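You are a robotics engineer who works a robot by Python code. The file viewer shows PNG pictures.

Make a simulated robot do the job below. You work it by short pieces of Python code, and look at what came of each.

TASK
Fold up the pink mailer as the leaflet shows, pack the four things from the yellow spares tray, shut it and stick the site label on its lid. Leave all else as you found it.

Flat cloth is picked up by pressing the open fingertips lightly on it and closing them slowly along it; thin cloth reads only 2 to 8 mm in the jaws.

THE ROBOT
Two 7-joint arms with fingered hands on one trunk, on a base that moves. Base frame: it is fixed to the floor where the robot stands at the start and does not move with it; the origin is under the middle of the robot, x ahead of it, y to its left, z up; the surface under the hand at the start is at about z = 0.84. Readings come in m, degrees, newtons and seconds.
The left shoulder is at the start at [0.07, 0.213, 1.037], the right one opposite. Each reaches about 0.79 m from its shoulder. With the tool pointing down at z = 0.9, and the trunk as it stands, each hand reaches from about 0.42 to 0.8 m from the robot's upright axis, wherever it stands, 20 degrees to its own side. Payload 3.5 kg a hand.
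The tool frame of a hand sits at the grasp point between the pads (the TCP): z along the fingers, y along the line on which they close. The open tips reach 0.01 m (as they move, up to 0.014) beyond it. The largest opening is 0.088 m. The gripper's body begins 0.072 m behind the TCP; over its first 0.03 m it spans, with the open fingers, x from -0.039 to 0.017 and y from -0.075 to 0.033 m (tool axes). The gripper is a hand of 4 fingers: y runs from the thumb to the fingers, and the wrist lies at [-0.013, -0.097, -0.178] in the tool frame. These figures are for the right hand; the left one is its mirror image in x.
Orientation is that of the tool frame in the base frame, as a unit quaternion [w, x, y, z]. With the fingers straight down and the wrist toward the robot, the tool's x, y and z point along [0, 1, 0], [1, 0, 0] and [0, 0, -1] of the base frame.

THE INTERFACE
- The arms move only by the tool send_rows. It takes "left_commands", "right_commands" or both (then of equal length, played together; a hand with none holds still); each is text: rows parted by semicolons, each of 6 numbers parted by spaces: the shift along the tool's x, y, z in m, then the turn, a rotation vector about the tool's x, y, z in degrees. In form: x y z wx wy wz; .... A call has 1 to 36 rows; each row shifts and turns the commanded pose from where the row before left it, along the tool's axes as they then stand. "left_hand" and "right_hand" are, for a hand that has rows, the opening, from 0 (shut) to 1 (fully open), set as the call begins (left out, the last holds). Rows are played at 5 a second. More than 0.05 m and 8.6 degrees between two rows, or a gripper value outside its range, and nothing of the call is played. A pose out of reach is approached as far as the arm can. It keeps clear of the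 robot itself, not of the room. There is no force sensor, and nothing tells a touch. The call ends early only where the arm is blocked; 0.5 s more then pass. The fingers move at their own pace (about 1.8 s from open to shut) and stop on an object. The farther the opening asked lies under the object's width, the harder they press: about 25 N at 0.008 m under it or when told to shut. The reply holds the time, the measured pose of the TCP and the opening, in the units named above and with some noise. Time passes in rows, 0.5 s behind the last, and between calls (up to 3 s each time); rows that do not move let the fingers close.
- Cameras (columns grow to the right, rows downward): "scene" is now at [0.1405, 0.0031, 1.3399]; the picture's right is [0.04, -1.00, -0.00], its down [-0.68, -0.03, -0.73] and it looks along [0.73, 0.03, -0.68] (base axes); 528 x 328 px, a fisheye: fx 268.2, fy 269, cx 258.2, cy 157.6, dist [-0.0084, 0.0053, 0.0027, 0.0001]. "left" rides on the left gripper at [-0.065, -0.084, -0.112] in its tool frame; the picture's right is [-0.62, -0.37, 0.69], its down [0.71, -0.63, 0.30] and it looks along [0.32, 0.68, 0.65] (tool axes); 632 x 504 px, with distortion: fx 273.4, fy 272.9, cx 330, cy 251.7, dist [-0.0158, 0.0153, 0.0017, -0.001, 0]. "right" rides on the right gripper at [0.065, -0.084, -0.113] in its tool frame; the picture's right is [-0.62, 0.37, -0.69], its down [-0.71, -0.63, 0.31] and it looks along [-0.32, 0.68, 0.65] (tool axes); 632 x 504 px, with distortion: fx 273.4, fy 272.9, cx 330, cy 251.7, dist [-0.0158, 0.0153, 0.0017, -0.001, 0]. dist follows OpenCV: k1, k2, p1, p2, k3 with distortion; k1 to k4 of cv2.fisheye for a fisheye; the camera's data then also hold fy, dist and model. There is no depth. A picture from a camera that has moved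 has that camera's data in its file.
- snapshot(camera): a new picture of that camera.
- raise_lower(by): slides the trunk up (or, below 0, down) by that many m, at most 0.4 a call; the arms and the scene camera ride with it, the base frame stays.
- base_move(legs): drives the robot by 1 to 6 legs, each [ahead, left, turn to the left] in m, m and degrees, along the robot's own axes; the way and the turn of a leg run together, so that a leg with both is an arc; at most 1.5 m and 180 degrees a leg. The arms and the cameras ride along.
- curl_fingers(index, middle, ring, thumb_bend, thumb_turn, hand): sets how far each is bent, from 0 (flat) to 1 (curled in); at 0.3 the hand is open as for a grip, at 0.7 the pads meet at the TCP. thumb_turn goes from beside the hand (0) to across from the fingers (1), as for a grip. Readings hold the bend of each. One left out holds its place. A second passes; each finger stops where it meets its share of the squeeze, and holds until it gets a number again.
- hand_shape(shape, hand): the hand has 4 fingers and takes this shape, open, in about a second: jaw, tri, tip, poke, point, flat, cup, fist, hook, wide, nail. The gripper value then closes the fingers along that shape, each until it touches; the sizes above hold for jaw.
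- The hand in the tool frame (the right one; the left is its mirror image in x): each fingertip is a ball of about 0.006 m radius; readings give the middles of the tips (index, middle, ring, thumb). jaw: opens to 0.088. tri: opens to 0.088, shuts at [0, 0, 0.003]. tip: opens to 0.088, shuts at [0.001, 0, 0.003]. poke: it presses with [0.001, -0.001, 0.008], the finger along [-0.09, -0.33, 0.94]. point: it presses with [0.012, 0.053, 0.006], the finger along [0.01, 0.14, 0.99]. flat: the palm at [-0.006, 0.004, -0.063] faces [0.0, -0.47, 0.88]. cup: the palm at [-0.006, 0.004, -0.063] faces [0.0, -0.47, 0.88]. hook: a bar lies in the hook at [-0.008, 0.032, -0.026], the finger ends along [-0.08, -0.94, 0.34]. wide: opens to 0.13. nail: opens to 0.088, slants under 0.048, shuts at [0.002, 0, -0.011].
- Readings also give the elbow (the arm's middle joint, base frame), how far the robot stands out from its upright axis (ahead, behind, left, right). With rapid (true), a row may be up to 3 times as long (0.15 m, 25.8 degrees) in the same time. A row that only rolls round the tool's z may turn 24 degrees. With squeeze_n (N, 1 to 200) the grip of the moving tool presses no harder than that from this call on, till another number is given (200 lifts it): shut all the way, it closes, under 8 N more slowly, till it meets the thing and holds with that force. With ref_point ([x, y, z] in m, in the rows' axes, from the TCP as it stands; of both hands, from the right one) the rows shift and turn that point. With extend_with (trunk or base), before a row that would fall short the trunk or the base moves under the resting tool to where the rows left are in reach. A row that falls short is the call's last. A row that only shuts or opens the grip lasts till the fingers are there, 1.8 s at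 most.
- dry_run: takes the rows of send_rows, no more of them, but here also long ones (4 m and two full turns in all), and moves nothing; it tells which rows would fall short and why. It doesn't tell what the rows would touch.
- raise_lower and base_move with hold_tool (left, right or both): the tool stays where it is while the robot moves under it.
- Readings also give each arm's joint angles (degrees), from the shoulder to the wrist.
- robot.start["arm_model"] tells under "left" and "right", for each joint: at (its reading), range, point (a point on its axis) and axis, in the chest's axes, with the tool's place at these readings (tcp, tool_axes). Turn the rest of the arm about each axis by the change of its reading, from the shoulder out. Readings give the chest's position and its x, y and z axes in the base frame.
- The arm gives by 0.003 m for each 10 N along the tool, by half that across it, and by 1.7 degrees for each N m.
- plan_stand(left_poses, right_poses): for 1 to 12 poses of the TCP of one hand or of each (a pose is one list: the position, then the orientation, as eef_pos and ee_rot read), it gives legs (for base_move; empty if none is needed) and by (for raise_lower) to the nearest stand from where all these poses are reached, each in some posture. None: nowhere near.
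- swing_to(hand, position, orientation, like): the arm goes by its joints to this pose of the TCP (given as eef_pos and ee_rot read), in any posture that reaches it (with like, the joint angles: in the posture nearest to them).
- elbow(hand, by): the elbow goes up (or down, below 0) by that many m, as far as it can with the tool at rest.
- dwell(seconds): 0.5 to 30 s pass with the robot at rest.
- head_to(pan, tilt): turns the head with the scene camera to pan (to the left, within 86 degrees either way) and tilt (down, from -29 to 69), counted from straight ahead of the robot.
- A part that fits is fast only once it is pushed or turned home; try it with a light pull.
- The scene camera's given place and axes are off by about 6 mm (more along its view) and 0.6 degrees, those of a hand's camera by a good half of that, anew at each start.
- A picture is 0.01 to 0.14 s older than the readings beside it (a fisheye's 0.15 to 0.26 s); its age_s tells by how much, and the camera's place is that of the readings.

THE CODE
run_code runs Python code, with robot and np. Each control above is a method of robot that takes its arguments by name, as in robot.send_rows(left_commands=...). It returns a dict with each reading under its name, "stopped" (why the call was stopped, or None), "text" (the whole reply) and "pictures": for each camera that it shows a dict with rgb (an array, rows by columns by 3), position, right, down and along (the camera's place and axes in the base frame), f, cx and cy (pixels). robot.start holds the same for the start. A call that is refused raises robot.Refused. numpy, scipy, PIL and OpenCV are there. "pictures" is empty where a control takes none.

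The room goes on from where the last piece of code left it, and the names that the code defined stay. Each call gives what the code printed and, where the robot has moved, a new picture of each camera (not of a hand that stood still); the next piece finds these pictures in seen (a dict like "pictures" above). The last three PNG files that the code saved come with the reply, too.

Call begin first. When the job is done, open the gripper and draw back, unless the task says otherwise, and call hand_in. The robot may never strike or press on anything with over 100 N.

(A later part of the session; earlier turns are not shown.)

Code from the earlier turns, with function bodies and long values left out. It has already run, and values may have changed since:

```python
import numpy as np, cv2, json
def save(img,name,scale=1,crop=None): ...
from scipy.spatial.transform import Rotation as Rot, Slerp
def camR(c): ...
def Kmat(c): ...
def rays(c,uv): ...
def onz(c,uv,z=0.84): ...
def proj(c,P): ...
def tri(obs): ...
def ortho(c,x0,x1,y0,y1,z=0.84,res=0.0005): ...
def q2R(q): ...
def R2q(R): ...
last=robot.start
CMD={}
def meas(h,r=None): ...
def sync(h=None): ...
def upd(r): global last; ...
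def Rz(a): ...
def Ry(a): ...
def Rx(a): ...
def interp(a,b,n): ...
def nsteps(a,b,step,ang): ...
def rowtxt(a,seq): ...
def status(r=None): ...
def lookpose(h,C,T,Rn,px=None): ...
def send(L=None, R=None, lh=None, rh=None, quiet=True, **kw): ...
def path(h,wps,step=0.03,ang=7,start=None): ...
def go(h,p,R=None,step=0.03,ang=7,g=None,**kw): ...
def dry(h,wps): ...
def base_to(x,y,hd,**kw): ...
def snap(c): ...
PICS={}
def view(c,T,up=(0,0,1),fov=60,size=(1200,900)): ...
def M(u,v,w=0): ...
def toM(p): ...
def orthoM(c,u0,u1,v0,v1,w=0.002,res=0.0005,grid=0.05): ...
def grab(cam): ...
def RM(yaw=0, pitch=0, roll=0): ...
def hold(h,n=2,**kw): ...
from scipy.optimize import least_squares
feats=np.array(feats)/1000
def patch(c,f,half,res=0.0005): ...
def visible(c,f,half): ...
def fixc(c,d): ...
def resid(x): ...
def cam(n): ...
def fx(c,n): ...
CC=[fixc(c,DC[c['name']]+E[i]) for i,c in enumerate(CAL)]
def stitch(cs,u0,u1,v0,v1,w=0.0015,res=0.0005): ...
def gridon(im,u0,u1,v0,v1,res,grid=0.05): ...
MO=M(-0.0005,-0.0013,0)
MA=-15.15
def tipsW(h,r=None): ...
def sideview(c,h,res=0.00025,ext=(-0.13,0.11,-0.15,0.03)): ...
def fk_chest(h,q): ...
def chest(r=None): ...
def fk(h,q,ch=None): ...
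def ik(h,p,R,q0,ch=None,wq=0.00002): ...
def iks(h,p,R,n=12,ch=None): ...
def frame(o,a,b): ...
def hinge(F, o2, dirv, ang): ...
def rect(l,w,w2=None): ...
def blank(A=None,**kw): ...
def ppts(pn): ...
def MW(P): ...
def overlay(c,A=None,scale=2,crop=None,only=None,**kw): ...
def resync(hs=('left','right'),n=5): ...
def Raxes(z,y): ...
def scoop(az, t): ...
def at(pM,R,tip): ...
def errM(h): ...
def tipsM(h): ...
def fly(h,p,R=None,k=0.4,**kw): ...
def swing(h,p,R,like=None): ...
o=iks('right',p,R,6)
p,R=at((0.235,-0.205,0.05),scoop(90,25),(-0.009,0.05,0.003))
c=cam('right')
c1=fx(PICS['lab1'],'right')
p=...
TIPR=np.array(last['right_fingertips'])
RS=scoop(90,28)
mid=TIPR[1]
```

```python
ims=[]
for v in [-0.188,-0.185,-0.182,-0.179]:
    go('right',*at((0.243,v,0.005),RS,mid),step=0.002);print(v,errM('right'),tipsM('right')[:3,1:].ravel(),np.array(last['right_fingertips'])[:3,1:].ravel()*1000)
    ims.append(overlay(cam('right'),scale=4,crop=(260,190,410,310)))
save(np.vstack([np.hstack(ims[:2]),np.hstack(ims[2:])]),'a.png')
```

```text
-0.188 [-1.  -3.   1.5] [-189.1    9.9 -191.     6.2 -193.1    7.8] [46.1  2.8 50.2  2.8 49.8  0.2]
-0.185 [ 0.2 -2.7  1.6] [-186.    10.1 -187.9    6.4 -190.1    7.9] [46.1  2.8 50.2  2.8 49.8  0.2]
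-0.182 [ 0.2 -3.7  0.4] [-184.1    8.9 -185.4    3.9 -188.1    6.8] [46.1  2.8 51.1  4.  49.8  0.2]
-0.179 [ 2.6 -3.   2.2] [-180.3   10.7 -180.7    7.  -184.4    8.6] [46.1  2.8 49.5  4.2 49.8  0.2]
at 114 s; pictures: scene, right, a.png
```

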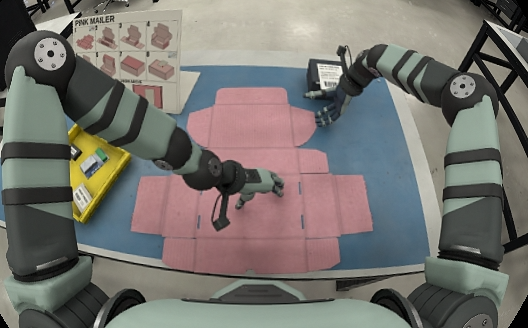

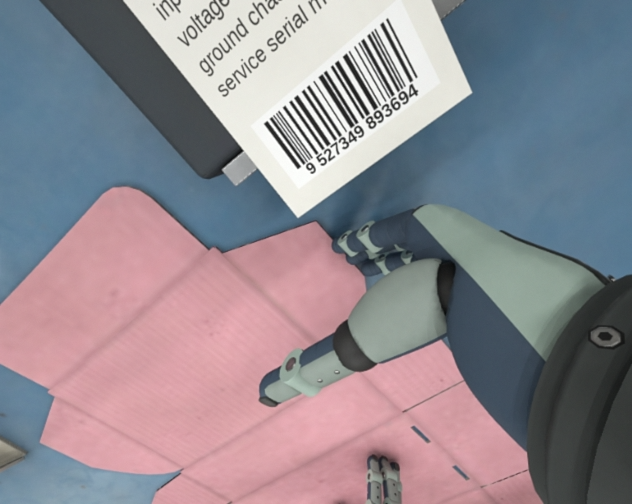

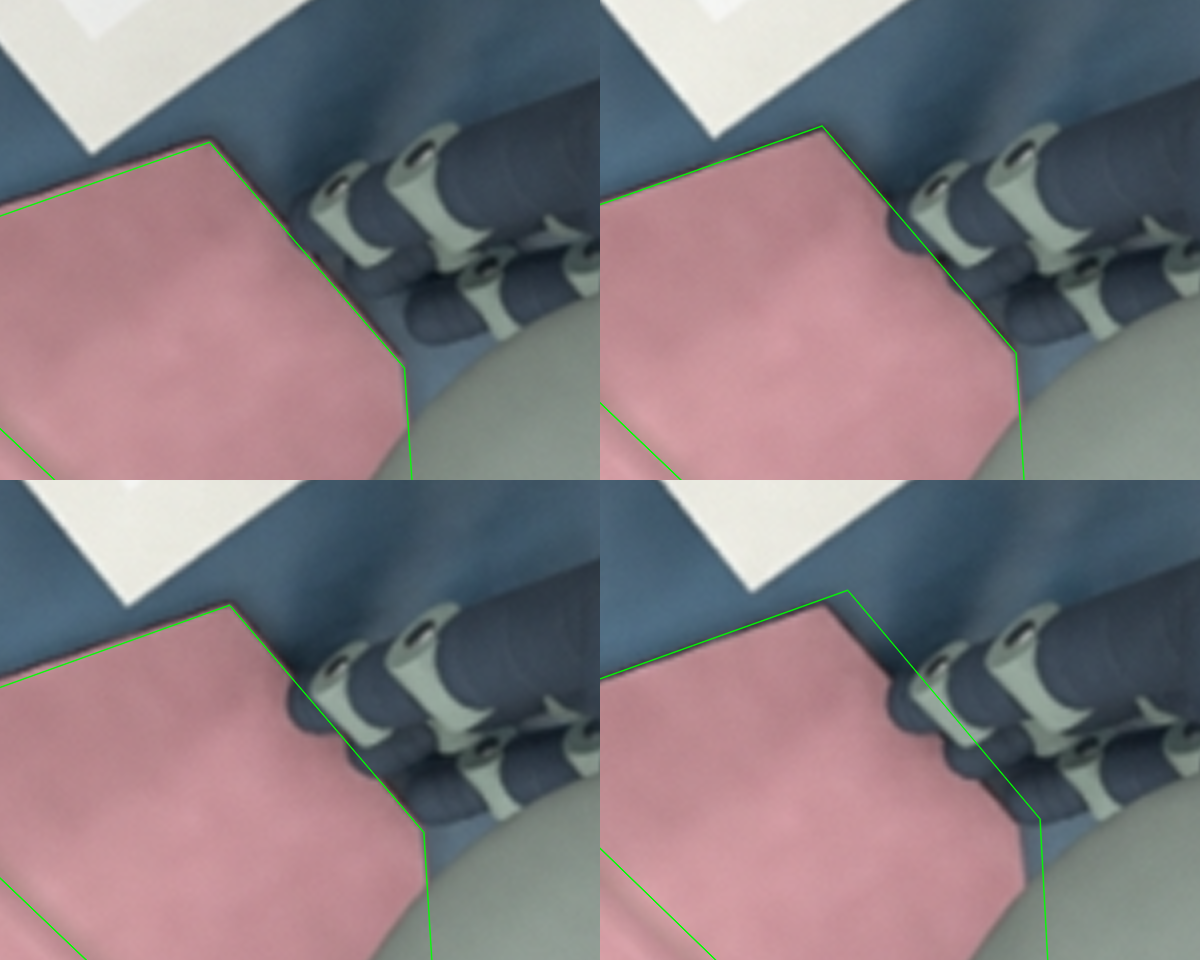

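```python
ims=[]
for v,w in [(-0.179,0.008),(-0.179,0.012),(-0.178,0.017),(-0.176,0.023)]:
    go('right',*at((0.243,v,w),RS,mid),step=0.0015);print(v,errM('right'),tipsM('right')[:3,1:].ravel(),np.array(last['right_fingertips'])[:3,1:].ravel()*1000)
    ims.append(overlay(cam('right'),scale=4,crop=(260,190,410,310)))
save(np.vstack([np.hstack(ims[:2]),np.hstack(ims[2:])]),'a.png')
save(overlay(cam('left')),'b.png')
```

```text
-0.179 [ 2.  -3.7 -1.1] [-180.7   10.3 -182.8    6.4 -184.8    8.1] [46.1  2.8 50.4  2.8 49.8  0.2]
-0.179 [ 1.7 -0.6 -1.7] [-177.6   13.7 -179.9    9.1 -181.7   11.5] [46.1  2.8 51.1  2.9 49.8  0.2]
-0.178 [ 1.5 -0.9 -0.6] [-176.9   19.3 -178.6   16.3 -180.8   17.5] [46.5  2.9 49.9  2.8 49.8  0.2]
-0.176 [ 0.2  0.2 -1.5] [-173.8   24.4 -174.3   21.  -177.8   22.6] [46.5  2.9 49.7  4.1 49.8  0.2]
at 118 s; pictures: scene, right, a.png, b.png
```

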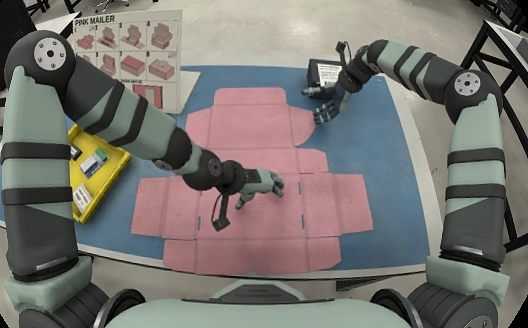

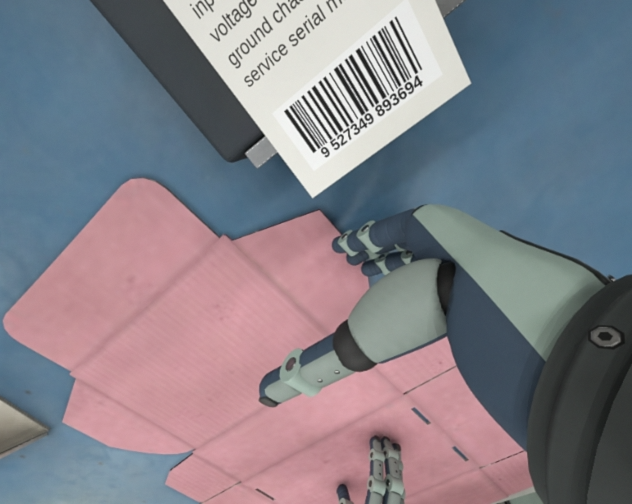

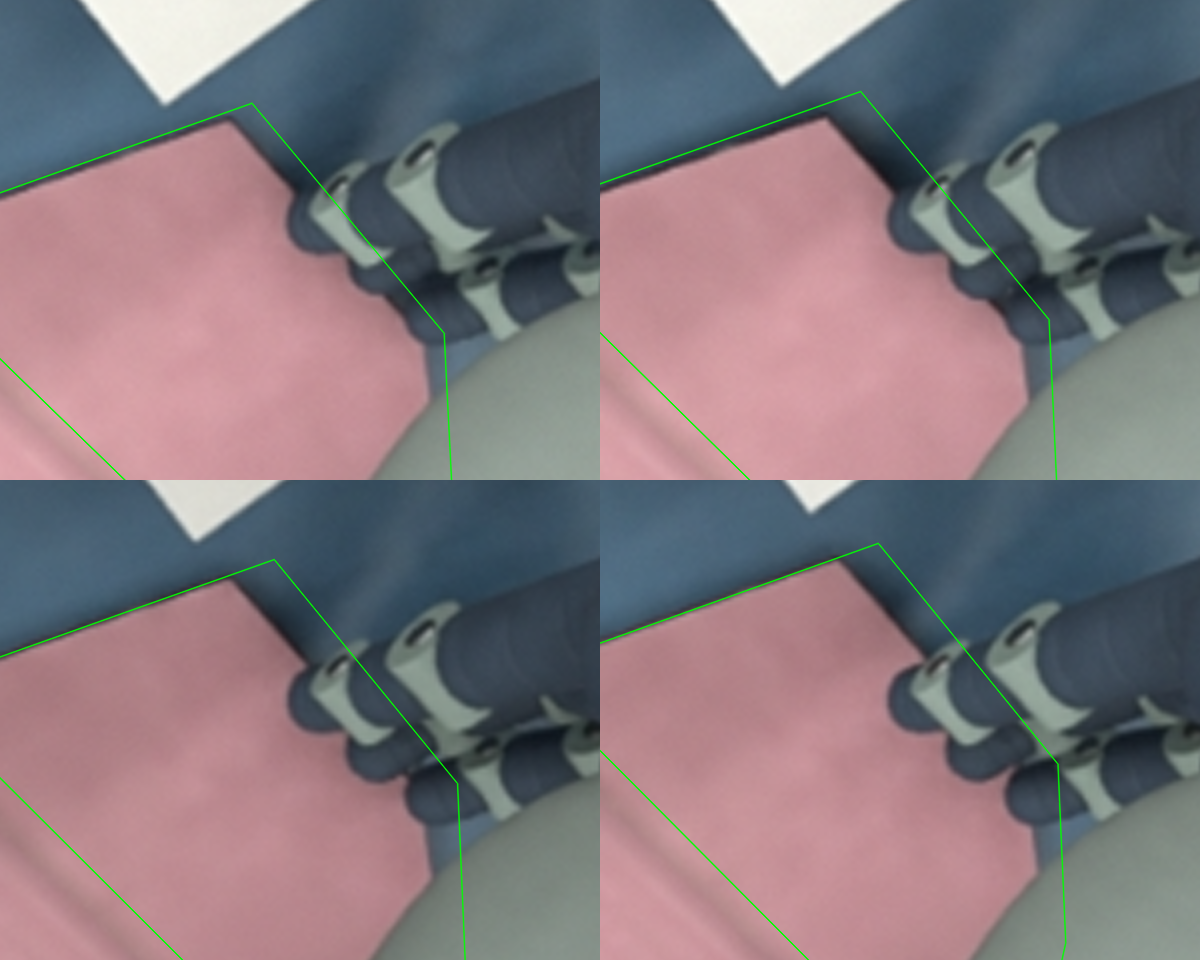

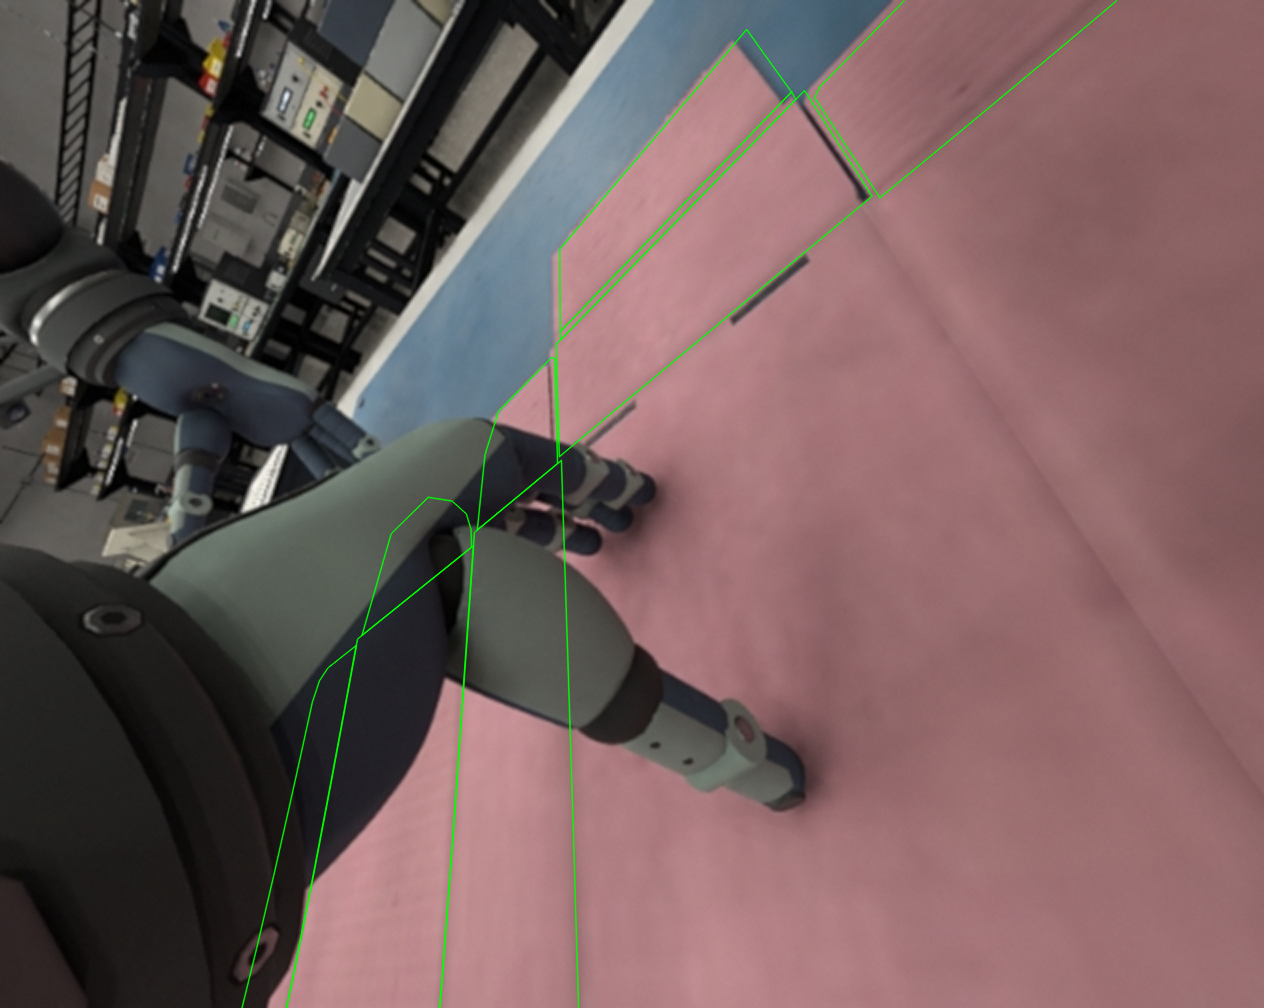

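```python
go('right',*at((0.22,-0.20,0.06),RS,mid))
go('right',*at((0.10,-0.22,0.13),RS,mid))
fly('left',M(0.01,-0.02,0.06));fly('left',M(-0.02,0.14,0.14),RM(-70))
q=iks('right',M(0.10,-0.12,0.14),RM(0),4);print(q[0])
swing('right',M(0.10,-0.16,0.16),RM(0),q[0][1])
upd(robot.hand_shape(shape='nail',hand='right'))
fly('right',M(0.10,-0.08,0.14),RM(0),g=0.45);hold('right',4)
print(last['right_fingertips'],last['right_bend'])
P=lookpose('left',M(0.09,0.04,0.15),M(0.10,-0.08,0.15),RM(-40,30,0),px=(560,130))
print(toM(P[0]),Rz(MA).T@P[1],toM(P[0]+np.array(last['left_fingertips'])@P[1].T)); dry('left',[P])
```

```text
(np.float64(15.869568227168429), array([145.262 ,  15.4932,  43.6691, 128.1304,  46.5765,   8.6541,  11.9803]), array([-0.1024, -0.2891,  0.5219]))
[[0.0008, 0.0258, -0.0109], [-0.0073, -0.0038, -0.0389], [-0.0211, -0.0057, -0.0459], [0.0003, -0.0271, -0.0125]] [0.6, 0.93, 0.95, 0.39, 1.0]
[ 0.2094 -0.0556  0.1316] [[ 0.8533  0.4696  0.2266]
 [ 0.4477 -0.4372 -0.78  ]
 [-0.2672  0.767  -0.5833]] [[ 0.2289 -0.0809  0.1686]
 [ 0.2416 -0.0754  0.1656]
 [ 0.2522 -0.0675  0.1642]
 [ 0.1864 -0.0342  0.0919]]
every row is in reach
at 131 s; pictures: scene, right, left
```

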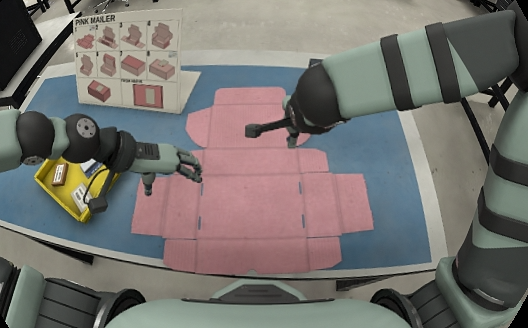

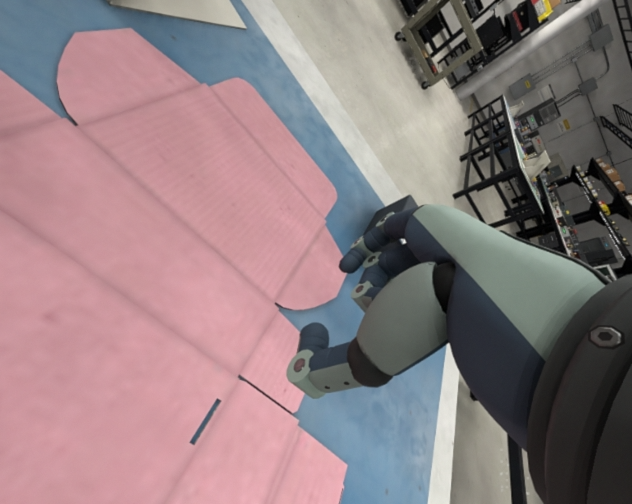

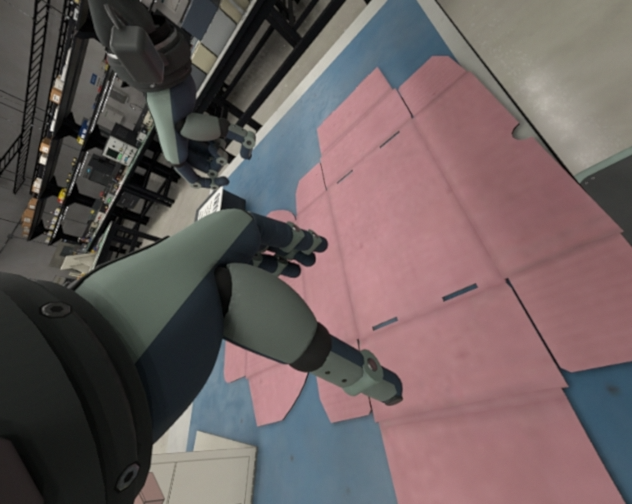

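```python
go('left',P[0]+Rz(MA)@np.array([-0.01,0.09,0.0]),P[1]);go('left',*P);hold('left',1)
c=cam('left');save(sideview(c,'right',res=0.0001,ext=(-0.06,0.06,-0.05,0.01)),'a.png')
```

```text
at 136 s; pictures: scene, left, a.png
```

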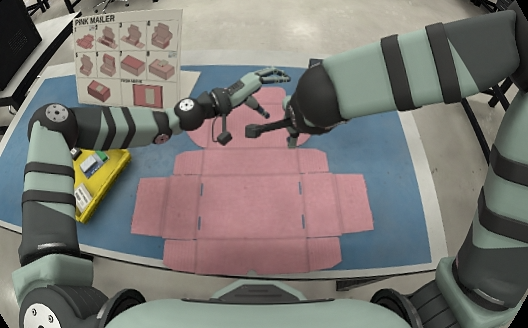

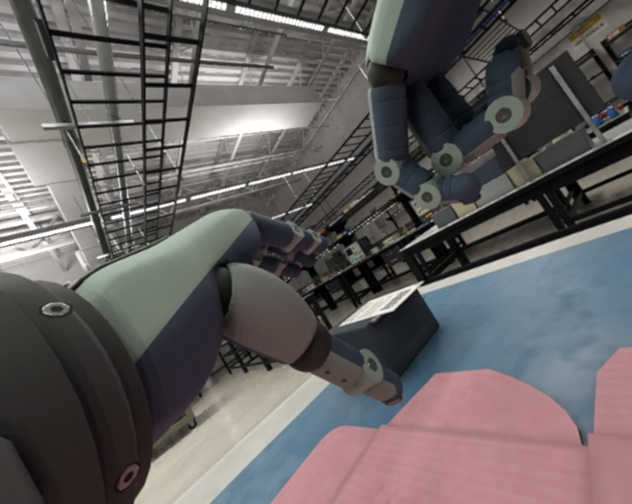

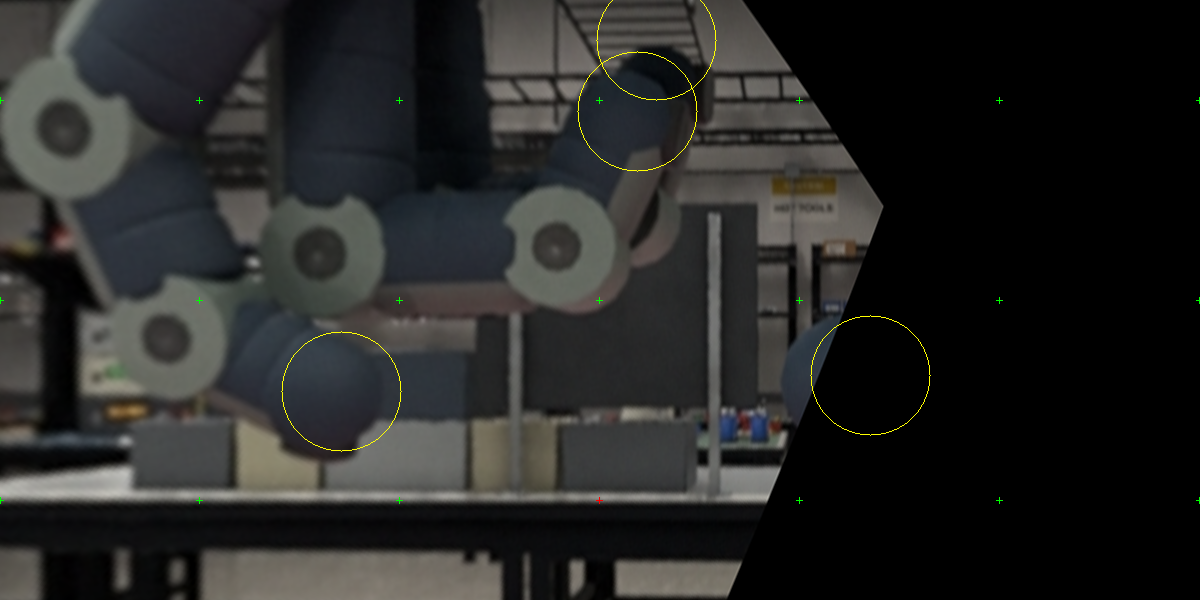

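```python
FLAT=stitch([c for c in CC if c['name']!='scene'],-0.2,0.42,-0.32,0.32)
def chroma(im): im=im.astype(np.float32);return (im[...,0]-im[...,2])/(im.sum(2)+30)
def locate(cs,fs,apply=True,search=0.02,thr=0.8):
    global MO,MA
    A=[];B=[]
    for c in cs:
        for f in fs:
            f=np.array(f)/1000
            if not visible(c,f,0.022): continue
            y=int(round((0.42-f[0])/0.0005));x=int(round((0.32-f[1])/0.0005));T=chroma(FLAT[y-40:y+40,x-40:x+40])
            I=patch(c,f,0.02+search);r=cv2.matchTemplate(I,T,cv2.TM_CCOEFF_NORMED);_,mx,_,(x,y)=cv2.minMaxLoc(r)
            if mx<thr: continue
            A.append(f);B.append([f[0]+search-y*0.0005,f[1]+search-x*0.0005])
    A=np.array(A);B=np.array(B)
    def res(x): return ((A@Rz(x[2])[:2,:2].T+x[:2]-B)*1000).ravel()
    s_=least_squares(res,[0,0,0],loss='soft_l1');x=s_.x
    print('locate n=%d du %.1f dv %.1f da %.2f rms %.1f'%(len(A),x[0]*1000,x[1]*1000,x[2],np.sqrt(np.mean(s_.fun**2))))
    if apply: MO=M(x[0],x[1],0);MA+=x[2]
SLOTS=[(41,116),(-41,116),(41,-116),(-41,-116)]
ALLF=[tuple(f) for f in (feats*1000).round().astype(int)]
go('left',P[0]+Rz(MA)@np.array([-0.01,0.10,0.0]),P[1])
fly('left',M(0.0,0.12,0.12),RM(-60))
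fly('right',M(0.16,-0.10,0.14),RM(0))
cs=[cam('scene'),cam('left'),cam('right')]
locate(cs,ALLF);print(MO,MA)
save(overlay(cs[1]),'a.png')
```

```text
locate n=32 du -2.3 dv 0.3 da 1.44 rms 0.9
[0.6024 0.0432 0.84  ] -13.709645785391713
at 141 s; pictures: scene, right, left, a.png
```

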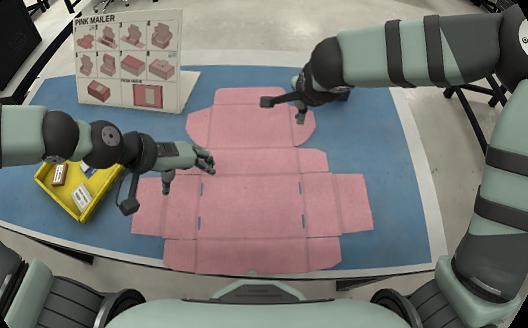

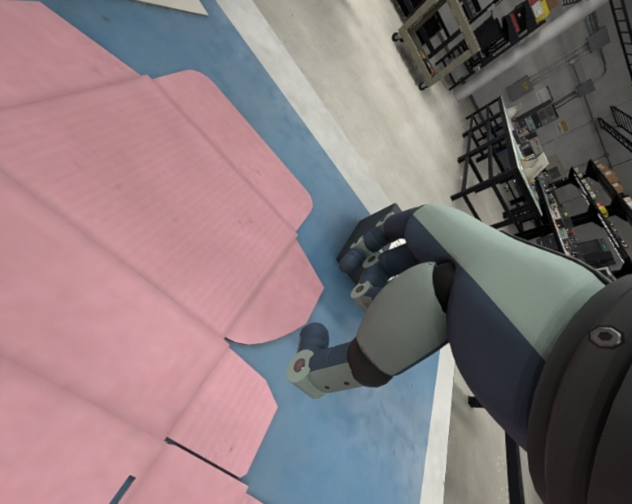

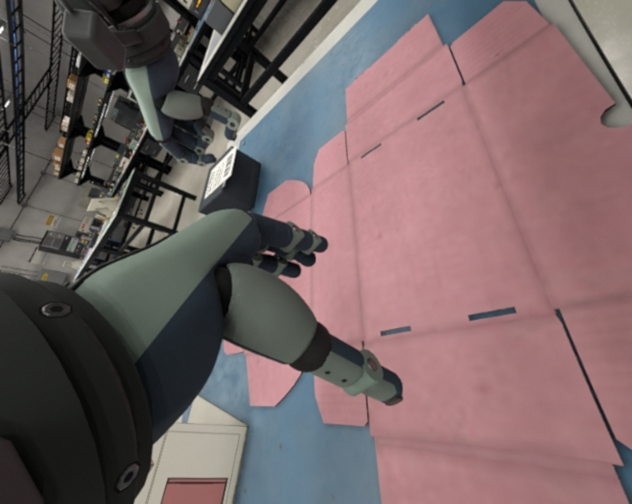

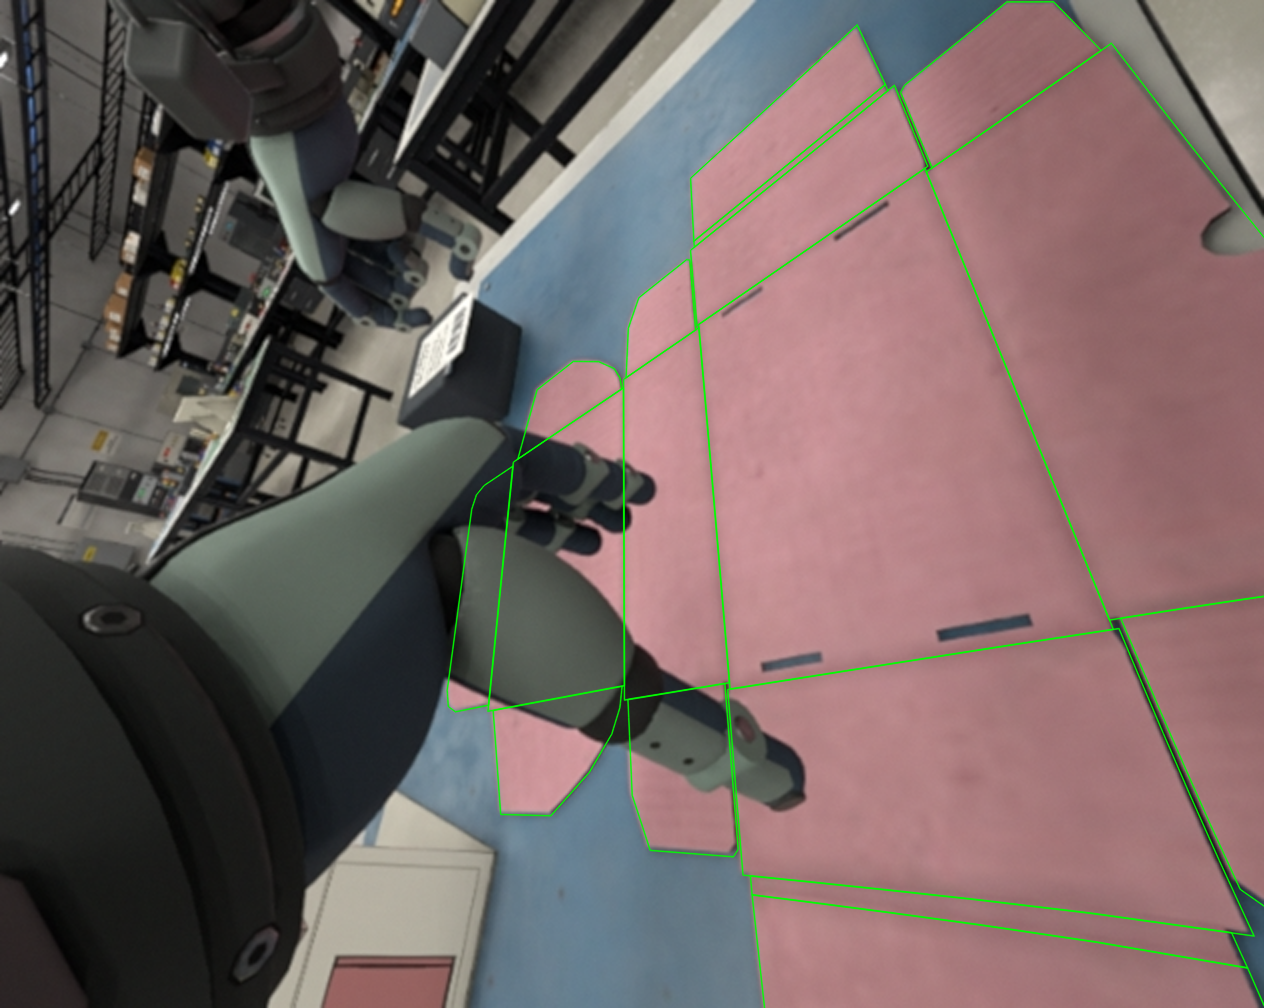

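```python
fly('right',M(0.30,-0.04,0.12),RM(0))
TI=np.array(last['right_fingertips'])[0]
RN=RM(0,-2)
for w in [0.05,0.02]:
    fly('right',*at((0.397,-0.03,w),RN,TI));print(errM('right'),tipsM('right')[[0,3]].ravel())
for w in [0.06,0.025]: fly('left',M(0.01,-0.01,w),RM(-75))
go('left',M(0.01,-0.01,0.007),step=0.005);print('L',errM('left'),tipsM('left')[:,2])
for w in [0.011,0.009,0.008,0.007,0.006,0.005]:
    go('right',*at((0.397,-0.03,w),RN,TI));print(w,errM('right'),tipsM('right')[[0,3]].ravel(),np.array(last['right_fingertips'])[0]*1000)
save(overlay(cam('right'),scale=4,crop=(230,190,430,400)),'a.png')
```

```text
large err right [-5.2  0.1  9.1]
[-5.2  0.1  9.1] [391.8 -29.9  59.2 338.9 -30.4  62.4]
large err right [-6.   0.1 26.5]
[-6.   0.1 26.5] [390.9 -29.9  46.6 338.1 -30.4  49.8]
L [ 1.1 -0.7  4.3] [ 9.6  8.6 12.3  9.3]
0.011 [-7.8  0.8 27.4] [389.1 -29.2  38.5 336.3 -29.7  41.8] [  0.8  25.8 -10.9]
0.009 [-7.8  0.2 27. ] [389.2 -29.8  36.1 336.4 -30.3  39.4] [  0.8  25.8 -10.9]
0.008 [-7.9  0.  27.5] [389.1 -29.9  35.6 336.3 -30.5  38.9] [  0.8  25.8 -10.9]
0.007 [-10.9   2.6  28. ] [386.1 -27.3  35.1 333.3 -27.9  38.4] [  0.8  25.8 -10.9]
0.006 [-9.6  1.9 28.3] [387.3 -28.1  34.4 334.5 -28.6  37.7] [  0.8  25.8 -10.9]
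0.005 [-9.7  0.9 26.7] [387.3 -29.   31.8 334.4 -29.6  35.1] [  0.8  25.8 -10.9]
at 154 s; pictures: scene, right, left, a.png
```

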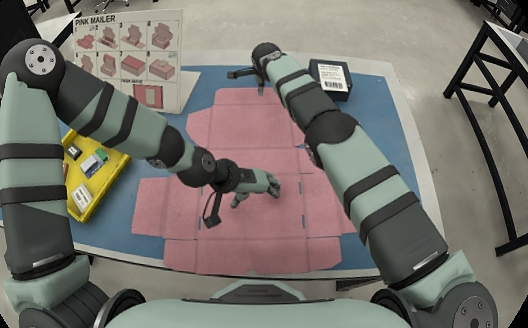

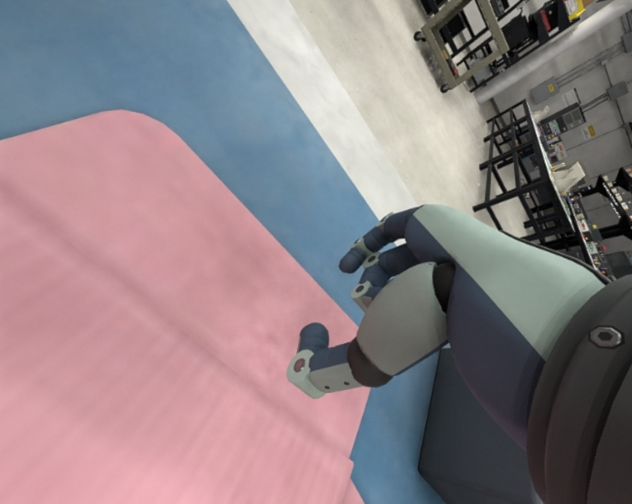

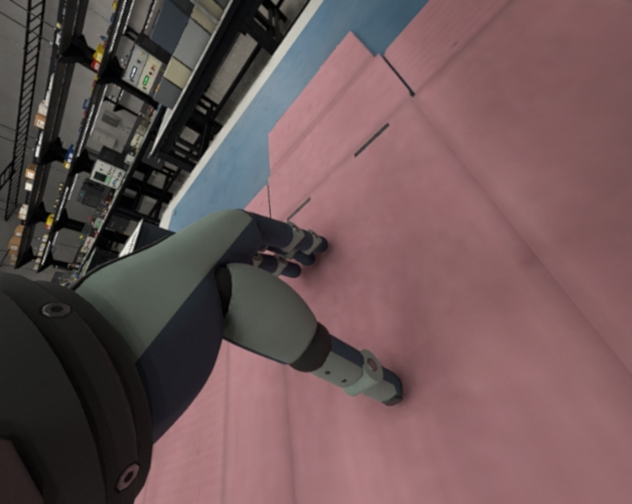

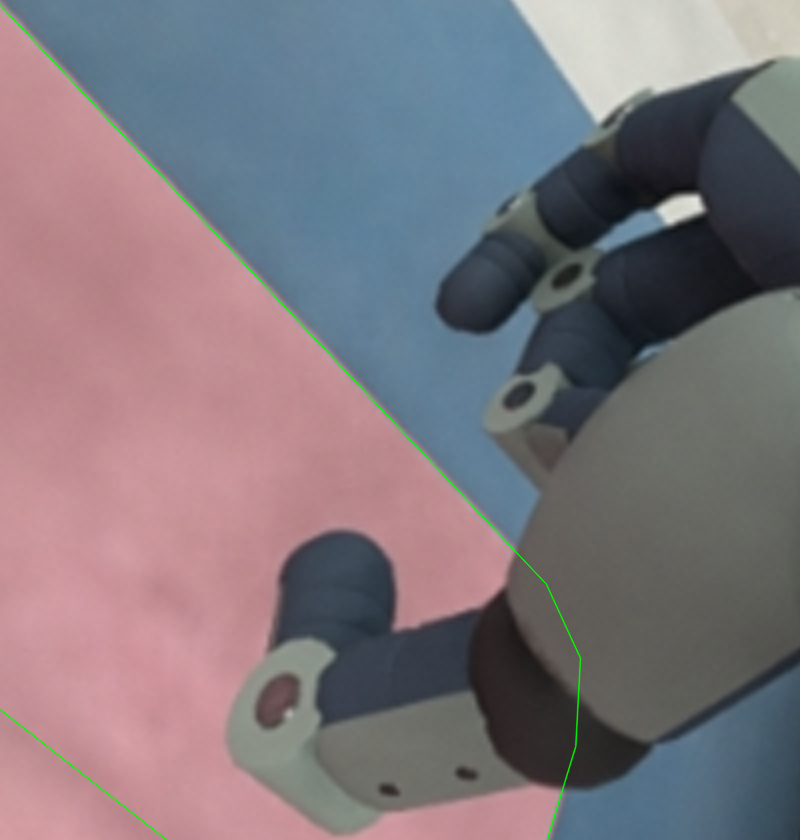

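```python
print(last['text'][:300]);status()
sync('right')
r=go('right',CMD['right'][0]+np.array([0.02,0,0.0]));print(r['text'][:600]);print({k:v for k,v in r.items() if k not in('text','pictures') and not k.startswith('left_') and not k.startswith('right_')})
sync('right')
go('right',M(0.33,-0.03,0.08));go('left',M(0.01,-0.01,0.04))
upd(robot.base_move(legs=[[0.05,0,0]],hold_tool='both'));sync();status()
```

```text
time_s: 154.3
left_eef_pos: [0.6111, 0.0303, 0.8516]
left_ee_rot: [0.009, 1.0, 0.012, 0.001]
left_opening: 0.0878
left_shape: jaw
left_bend: [0.3, 0.29, 0.3, 0.29, 0.97]
left_fingertips: [[-0.0045, 0.0486, 0.0025], [0.0093, 0.0514, 0.0028], [0.0225, 0.0503, -0.0001], [0.0006, -0.0506, 0.0012]]
left_
left pos [0.6111 0.0303 0.8516] err [ 0.0014 -0.0008  0.0046] angerr 1.0 open 0.0878 jaw q [122.8, 14.0, 30.6, 126.8, -2.9, 12.5, -71.5]
right pos [ 0.9461 -0.0714  0.8617] err [-0.0092  0.0032  0.0267] angerr 0.2 open 0.0408 nail q [88.1, -20.9, -15.6, 14.7, -1.3, -40.6, 25.7]
t 154.3 base [0.2571, 0.1181, -14.8] chest [0.2598, 0.1178, 1.136] stopped None
time_s: 155.0
left_eef_pos: [0.6112, 0.03, 0.8516]
left_ee_rot: [0.009, 1.0, 0.012, 0.003]
left_opening: 0.0821
left_shape: jaw
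left_bend: [0.3, 0.3, 0.3, 0.35, 0.97]
left_fingertips: [[-0.0045, 0.0486, 0.0025], [0.0093, 0.0514, 0.0028], [0.0225, 0.0503, -0.0001], [0.0006, -0.0506, 0.0012]]
left_joint angles: [122.8, 13.9, 30.6, 126.8, -2.8, 12.5, -71.4]
left_elbow: [0.6406, 0.2926, 1.2727]
right_eef_pos: [0.9462, -0.0716, 0.8619]
right_ee_rot: [-0.012, 0.786, 0.618, -0.011]
right_opening: 0.0408
right_shape: nail
right_bend: [0.6, 0.93, 0.95, 0.39, 1.0]
right_fingertips: [[0.0008, 0.0258, -0.
{'stopped': None, 'time_s': 155.0, 'right hand out of reach, approached as far as the arm can': 'row 1 (row 1: the arm is stretched; short by 0.02 m and 0.0 degrees)', "right joints allow a turn about the tool's z of": [0.0, -10.0], 'trunk travel left (down, up)': [-0.699, 0.141], 'robot x, y, heading': [0.2571, 0.1181, -14.8], 'stands out': [0.775, 0.265, 0.337, 0.28], 'chest position': [0.2599, 0.1176, 1.136], 'chest axes': [[0.9664, -0.2569, -0.0031], [0.2569, 0.9664, -0.0009], [0.0033, 0.0001, 1.0]], 'head pan, tilt': [0.0, 57.9]}
left pos [0.6111 0.0315 0.8824] err [0. 0. 0.] angerr 0.0 open 0.0875 jaw q [129.0, 14.9, 32.5, 129.2, -0.2, 8.9, -67.2]
right pos [ 0.9164 -0.0634  0.9202] err [0. 0. 0.] angerr 0.0 open 0.0408 nail q [114.6, -22.1, 3.3, 52.9, 7.4, -26.4, 16.9]
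t 159.4 base [0.2548, 0.1154, -14.8] chest [0.2616, 0.1163, 1.1359] stopped None
at 159 s; pictures: scene, right, left
```

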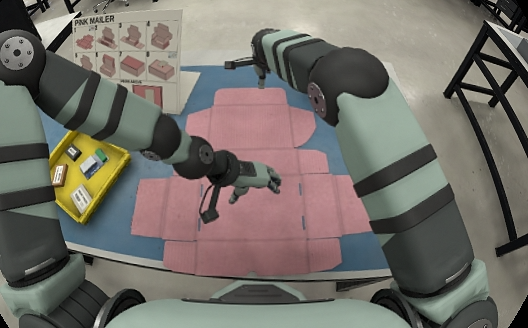

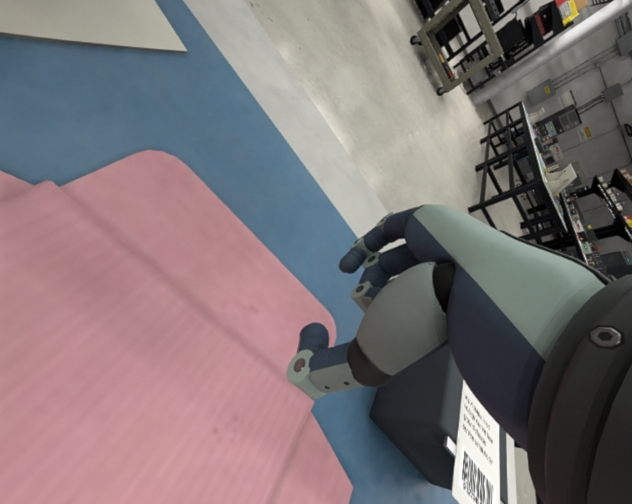

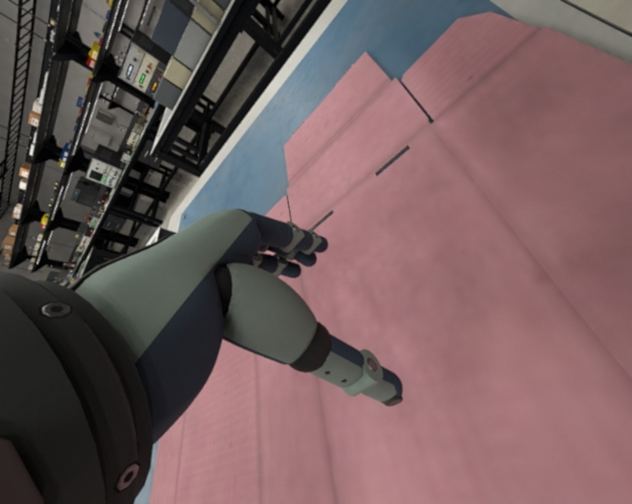

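```python
KNOWN=set(robot.start.keys())|{'taken'}
def extras(r): return {k:v for k,v in r.items() if k not in KNOWN and 'allow a turn' not in k}
print(extras(last));print([l for l in last['text'].split('\n') if not l.startswith(('left_','right_'))])
def send(L=None,R=None,lh=None,rh=None,**kw):
    n=max(len(L or []),len(R or []))
    if L is not None: L=list(L)+[L[-1]]*(n-len(L))
    if R is not None: R=list(R)+[R[-1]]*(n-len(R))
    i=0
    while i<n:
        a={}
        if L is not None:
            a['left_commands']=rowtxt(CMD['left'],L[i:i+36])
            if lh is not None and i==0:a['left_hand']=lh
        if R is not None:
            a['right_commands']=rowtxt(CMD['right'],R[i:i+36])
            if rh is not None and i==0:a['right_hand']=rh
        r=upd(robot.send_rows(**a,**kw))
        if L is not None: CMD['left']=L[i:i+36][-1]
        if R is not None: CMD['right']=R[i:i+36][-1]
        i+=36; ex=extras(r)
        if ex: print('EXTRA',ex)
        if r['stopped'] or any('reach' in k or 'short' in k for k in ex):
            print('STOPPED',r['stopped'])
            if L is not None: sync('left')
            if R is not None: sync('right')
            raise RuntimeError('stopped')
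    return r
```

```text
{'cut short': 'leg 1'}
['time_s: 159.4', 'trunk travel left (down, up): [-0.699, 0.141]', 'robot x, y, heading: [0.2548, 0.1154, -14.8]', 'stands out: [0.741, 0.265, 0.342, 0.281]', 'chest position: [0.2616, 0.1163, 1.1359]', 'chest axes: [[0.9664, -0.2569, -0.0032], [0.2569, 0.9664, -0.0006], [0.0032, -0.0002, 1.0]]', 'head pan, tilt: [0.0, 57.9]', 'cut short: leg 1']
at 159 s; pictures: none, as the robot has not moved
```

```python
go('right',M(0.24,-0.10,0.14),RM(0));go('left',M(0.0,0.02,0.10))
r=upd(robot.base_move(legs=[[0.04,0.06,0]]));sync();print(extras(r));status()
print(toM([*last['robot x, y, heading'][:2],0.84]))
dry('right',[at((0.30,-0.06,0.1),RN,TI),at((0.40,-0.06,0.004),RN,TI)])
dry('left',[(M(0.01,-0.01,0.06),RM(-75)),(M(0.01,-0.01,0.007),RM(-75))])
```

```text
{}
left pos [0.6607 0.1114 0.9371] err [0. 0. 0.] angerr 0.0 open 0.0875 jaw q [142.2, 22.3, 30.8, 135.9, 1.7, 1.1, -65.4]
right pos [ 0.8624 -0.0636  0.9815] err [0. 0. 0.] angerr 0.0 open 0.0408 nail q [141.4, -8.3, 16.7, 95.3, 13.5, -8.7, 9.1]
t 164.2 base [0.3076, 0.165, -15.0] chest [0.3144, 0.1645, 1.1361] stopped None
[-0.3152  0.0485  0.    ]
every row is in reach
every row is in reach
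at 164 s; pictures: scene, right, left
```

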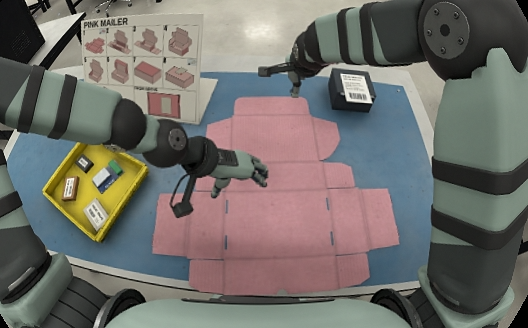

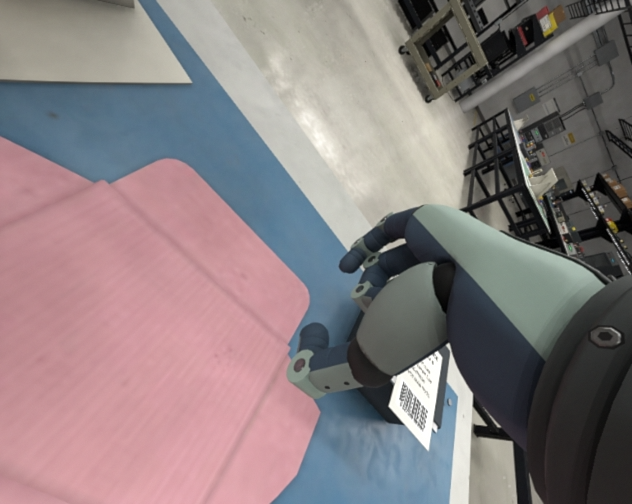

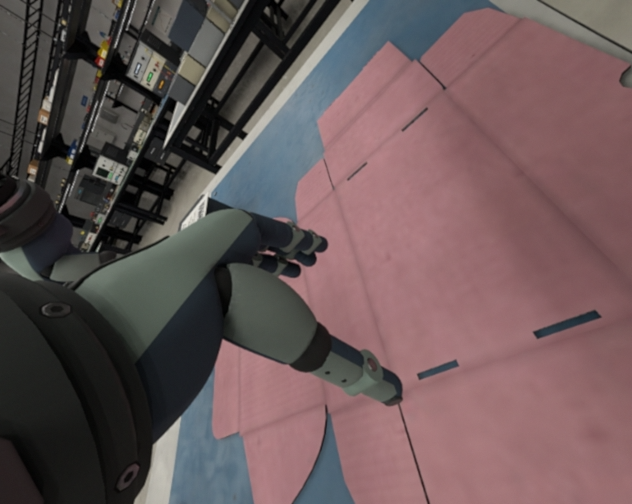

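```python
locate([cam('scene'),cam('left'),cam('right')],ALLF)
RN=RM(0,-2)
fly('right',*at((0.35,-0.05,0.09),RN,TI))
for w in [0.05,0.02]:
    fly('right',*at((0.397,-0.05,w),RN,TI));print(errM('right'),tipsM('right')[[0,3]].ravel())
for w in [0.06,0.025]: fly('left',M(0.01,-0.02,w),RM(-75))
go('left',M(0.01,-0.02,0.007),step=0.005);print('L',errM('left'),tipsM('left')[:,2])
for w in [0.011,0.009,0.008,0.007,0.006,0.005]:
    go('right',*at((0.397,-0.05,w),RN,TI));print(w,errM('right'),tipsM('right')[[0,3]].ravel(),np.array(last['right_fingertips'])[0]*1000)
save(overlay(cam('right'),scale=4,crop=(230,190,430,400)),'a.png')
```

```text
locate n=31 du -0.7 dv -2.1 da -0.04 rms 2.6
[ 0.3  1.6 -0.1] [397.5 -47.3  49.8 344.7 -48.   53.4]
[ 0.4  0.4 -0.6] [397.6 -49.3  18.9 344.8 -50.   22.5]
L [-0.4 -0.5  3.1] [ 8.5  8.7 11.1  8.4]
0.011 [ 1.8  0.2 -0.3] [398.8 -50.   10.7 346.  -50.1  14.1] [  0.8  25.8 -10.9]
0.009 [ 1.7 -0.1  0.2] [398.7 -50.3   9.2 345.9 -50.3  12.6] [  0.8  25.8 -10.9]
0.008 [ 0.3 -0.3 -0.8] [397.3 -50.5   7.2 344.5 -50.6  10.6] [  0.8  25.8 -10.9]
0.007 [ 0.1 -0.7 -0. ] [397.1 -50.9   7.  345.8 -49.9  10.3] [  0.8  25.8 -10.9]
0.006 [-0.  -0.5  1.3] [396.9 -50.7   7.3 344.8 -50.    8.7] [  0.8  25.8 -10.9]
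0.005 [-0.1 -0.4  2.2] [397.  -50.6   7.1 344.8 -49.9   8.7] [  0.8  25.8 -10.9]
at 176 s; pictures: scene, right, left, a.png
```

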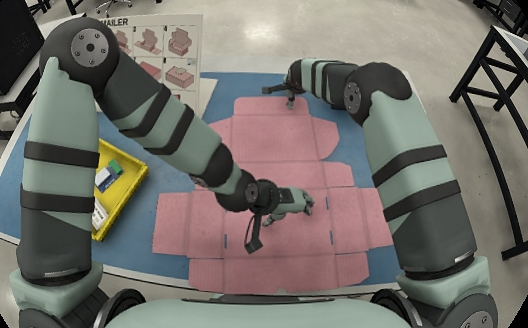

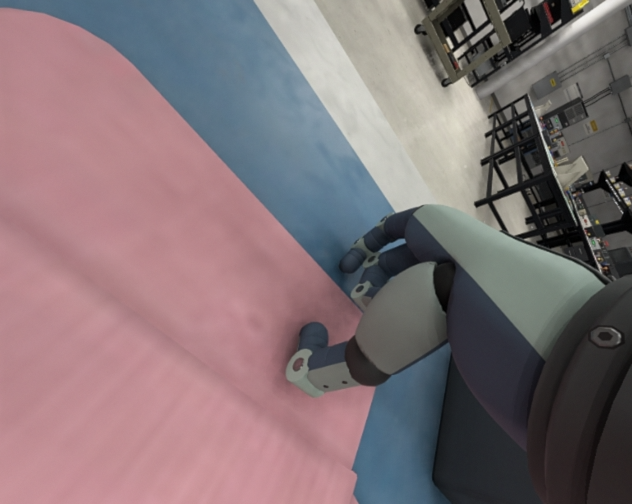

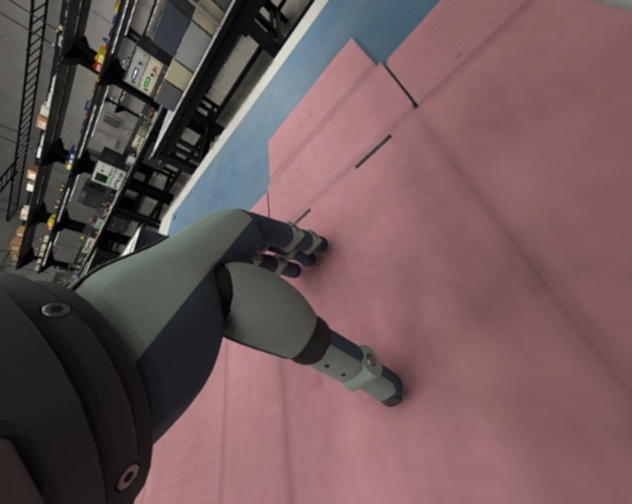

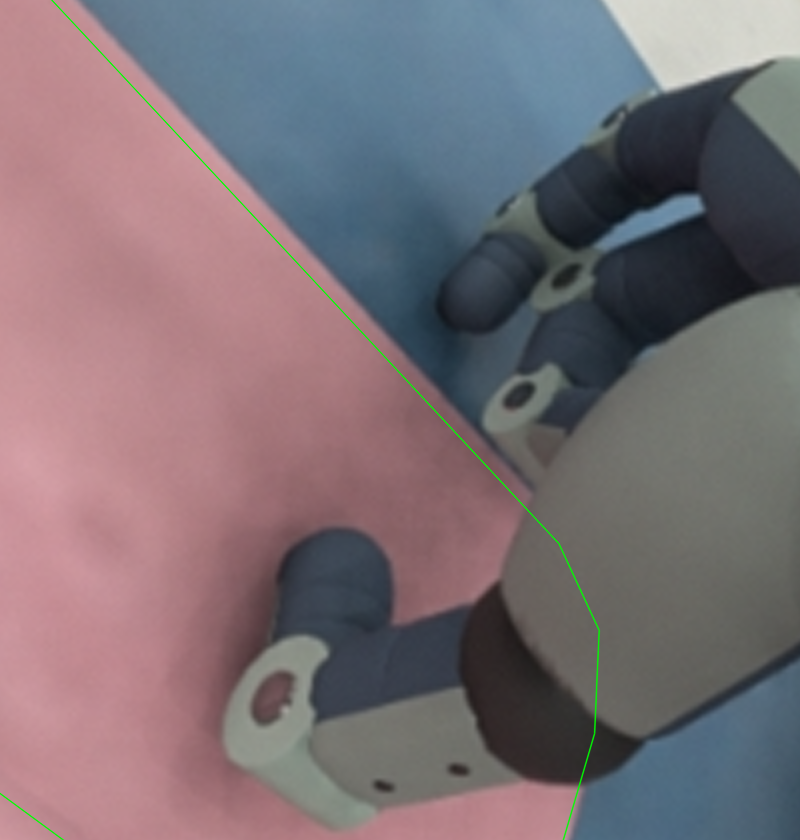

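```python
RN=RM(0,-8)
go('right',*at((0.397,-0.05,0.010),RN,TI),ang=3)
for w in [0.008,0.007,0.006]:
    go('right',*at((0.397,-0.05,w),RN,TI));print(w,errM('right'),tipsM('right')[[0,3]].ravel(),np.array(last['right_fingertips'])[0]*1000)
ims=[]
for u in [0.391,0.388,0.385,0.382]:
    go('right',*at((u,-0.05,0.006),RN,TI),step=0.002);print(u,errM('right'),tipsM('right')[[0,3]].ravel(),np.array(last['right_fingertips'])[0]*1000)
    ims.append(overlay(cam('right'),scale=5,crop=(290,220,410,320)))
def sheet(ims,n=2):
    ims=list(ims)
    while len(ims)%n: ims.append(ims[0]*0)
    return np.vstack([np.hstack(ims[i:i+n]) for i in range(0,len(ims),n)])
save(sheet(ims),'a.png')
```

```text
0.008 [ 0.9 -1.   0.1] [397.8 -51.1   8.2 346.1 -52.4  14.7] [  0.8  25.8 -10.9]
0.007 [ 1.5  0.5 -1.6] [398.5 -49.6   5.5 346.8 -50.9  12. ] [  0.8  25.8 -10.9]
0.006 [ 1.5  0.6 -0.6] [398.5 -49.6   5.6 346.7 -50.7  11.9] [  0.8  25.8 -10.9]
0.391 [1.5 0.6 0.5] [392.4 -48.7   5.6 340.7 -50.7  12.9] [ 1.7 25.9 -9.8]
0.388 [ 2.5 -0.6  0. ] [390.9 -50.4   6.5 338.7 -52.   12.5] [  1.2  26.2 -11.3]
0.385 [ 2.6  0.4 -0.7] [389.1 -49.8   6.  335.8 -50.9  11.8] [  0.8  27.3 -11.6]
0.382 [ 3.  -0.2  1.3] [386.9 -51.1   5.9 333.3 -51.6  13.9] [ 0.1 27.9 -9.7]
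at 186 s; pictures: scene, right, left, a.png
```

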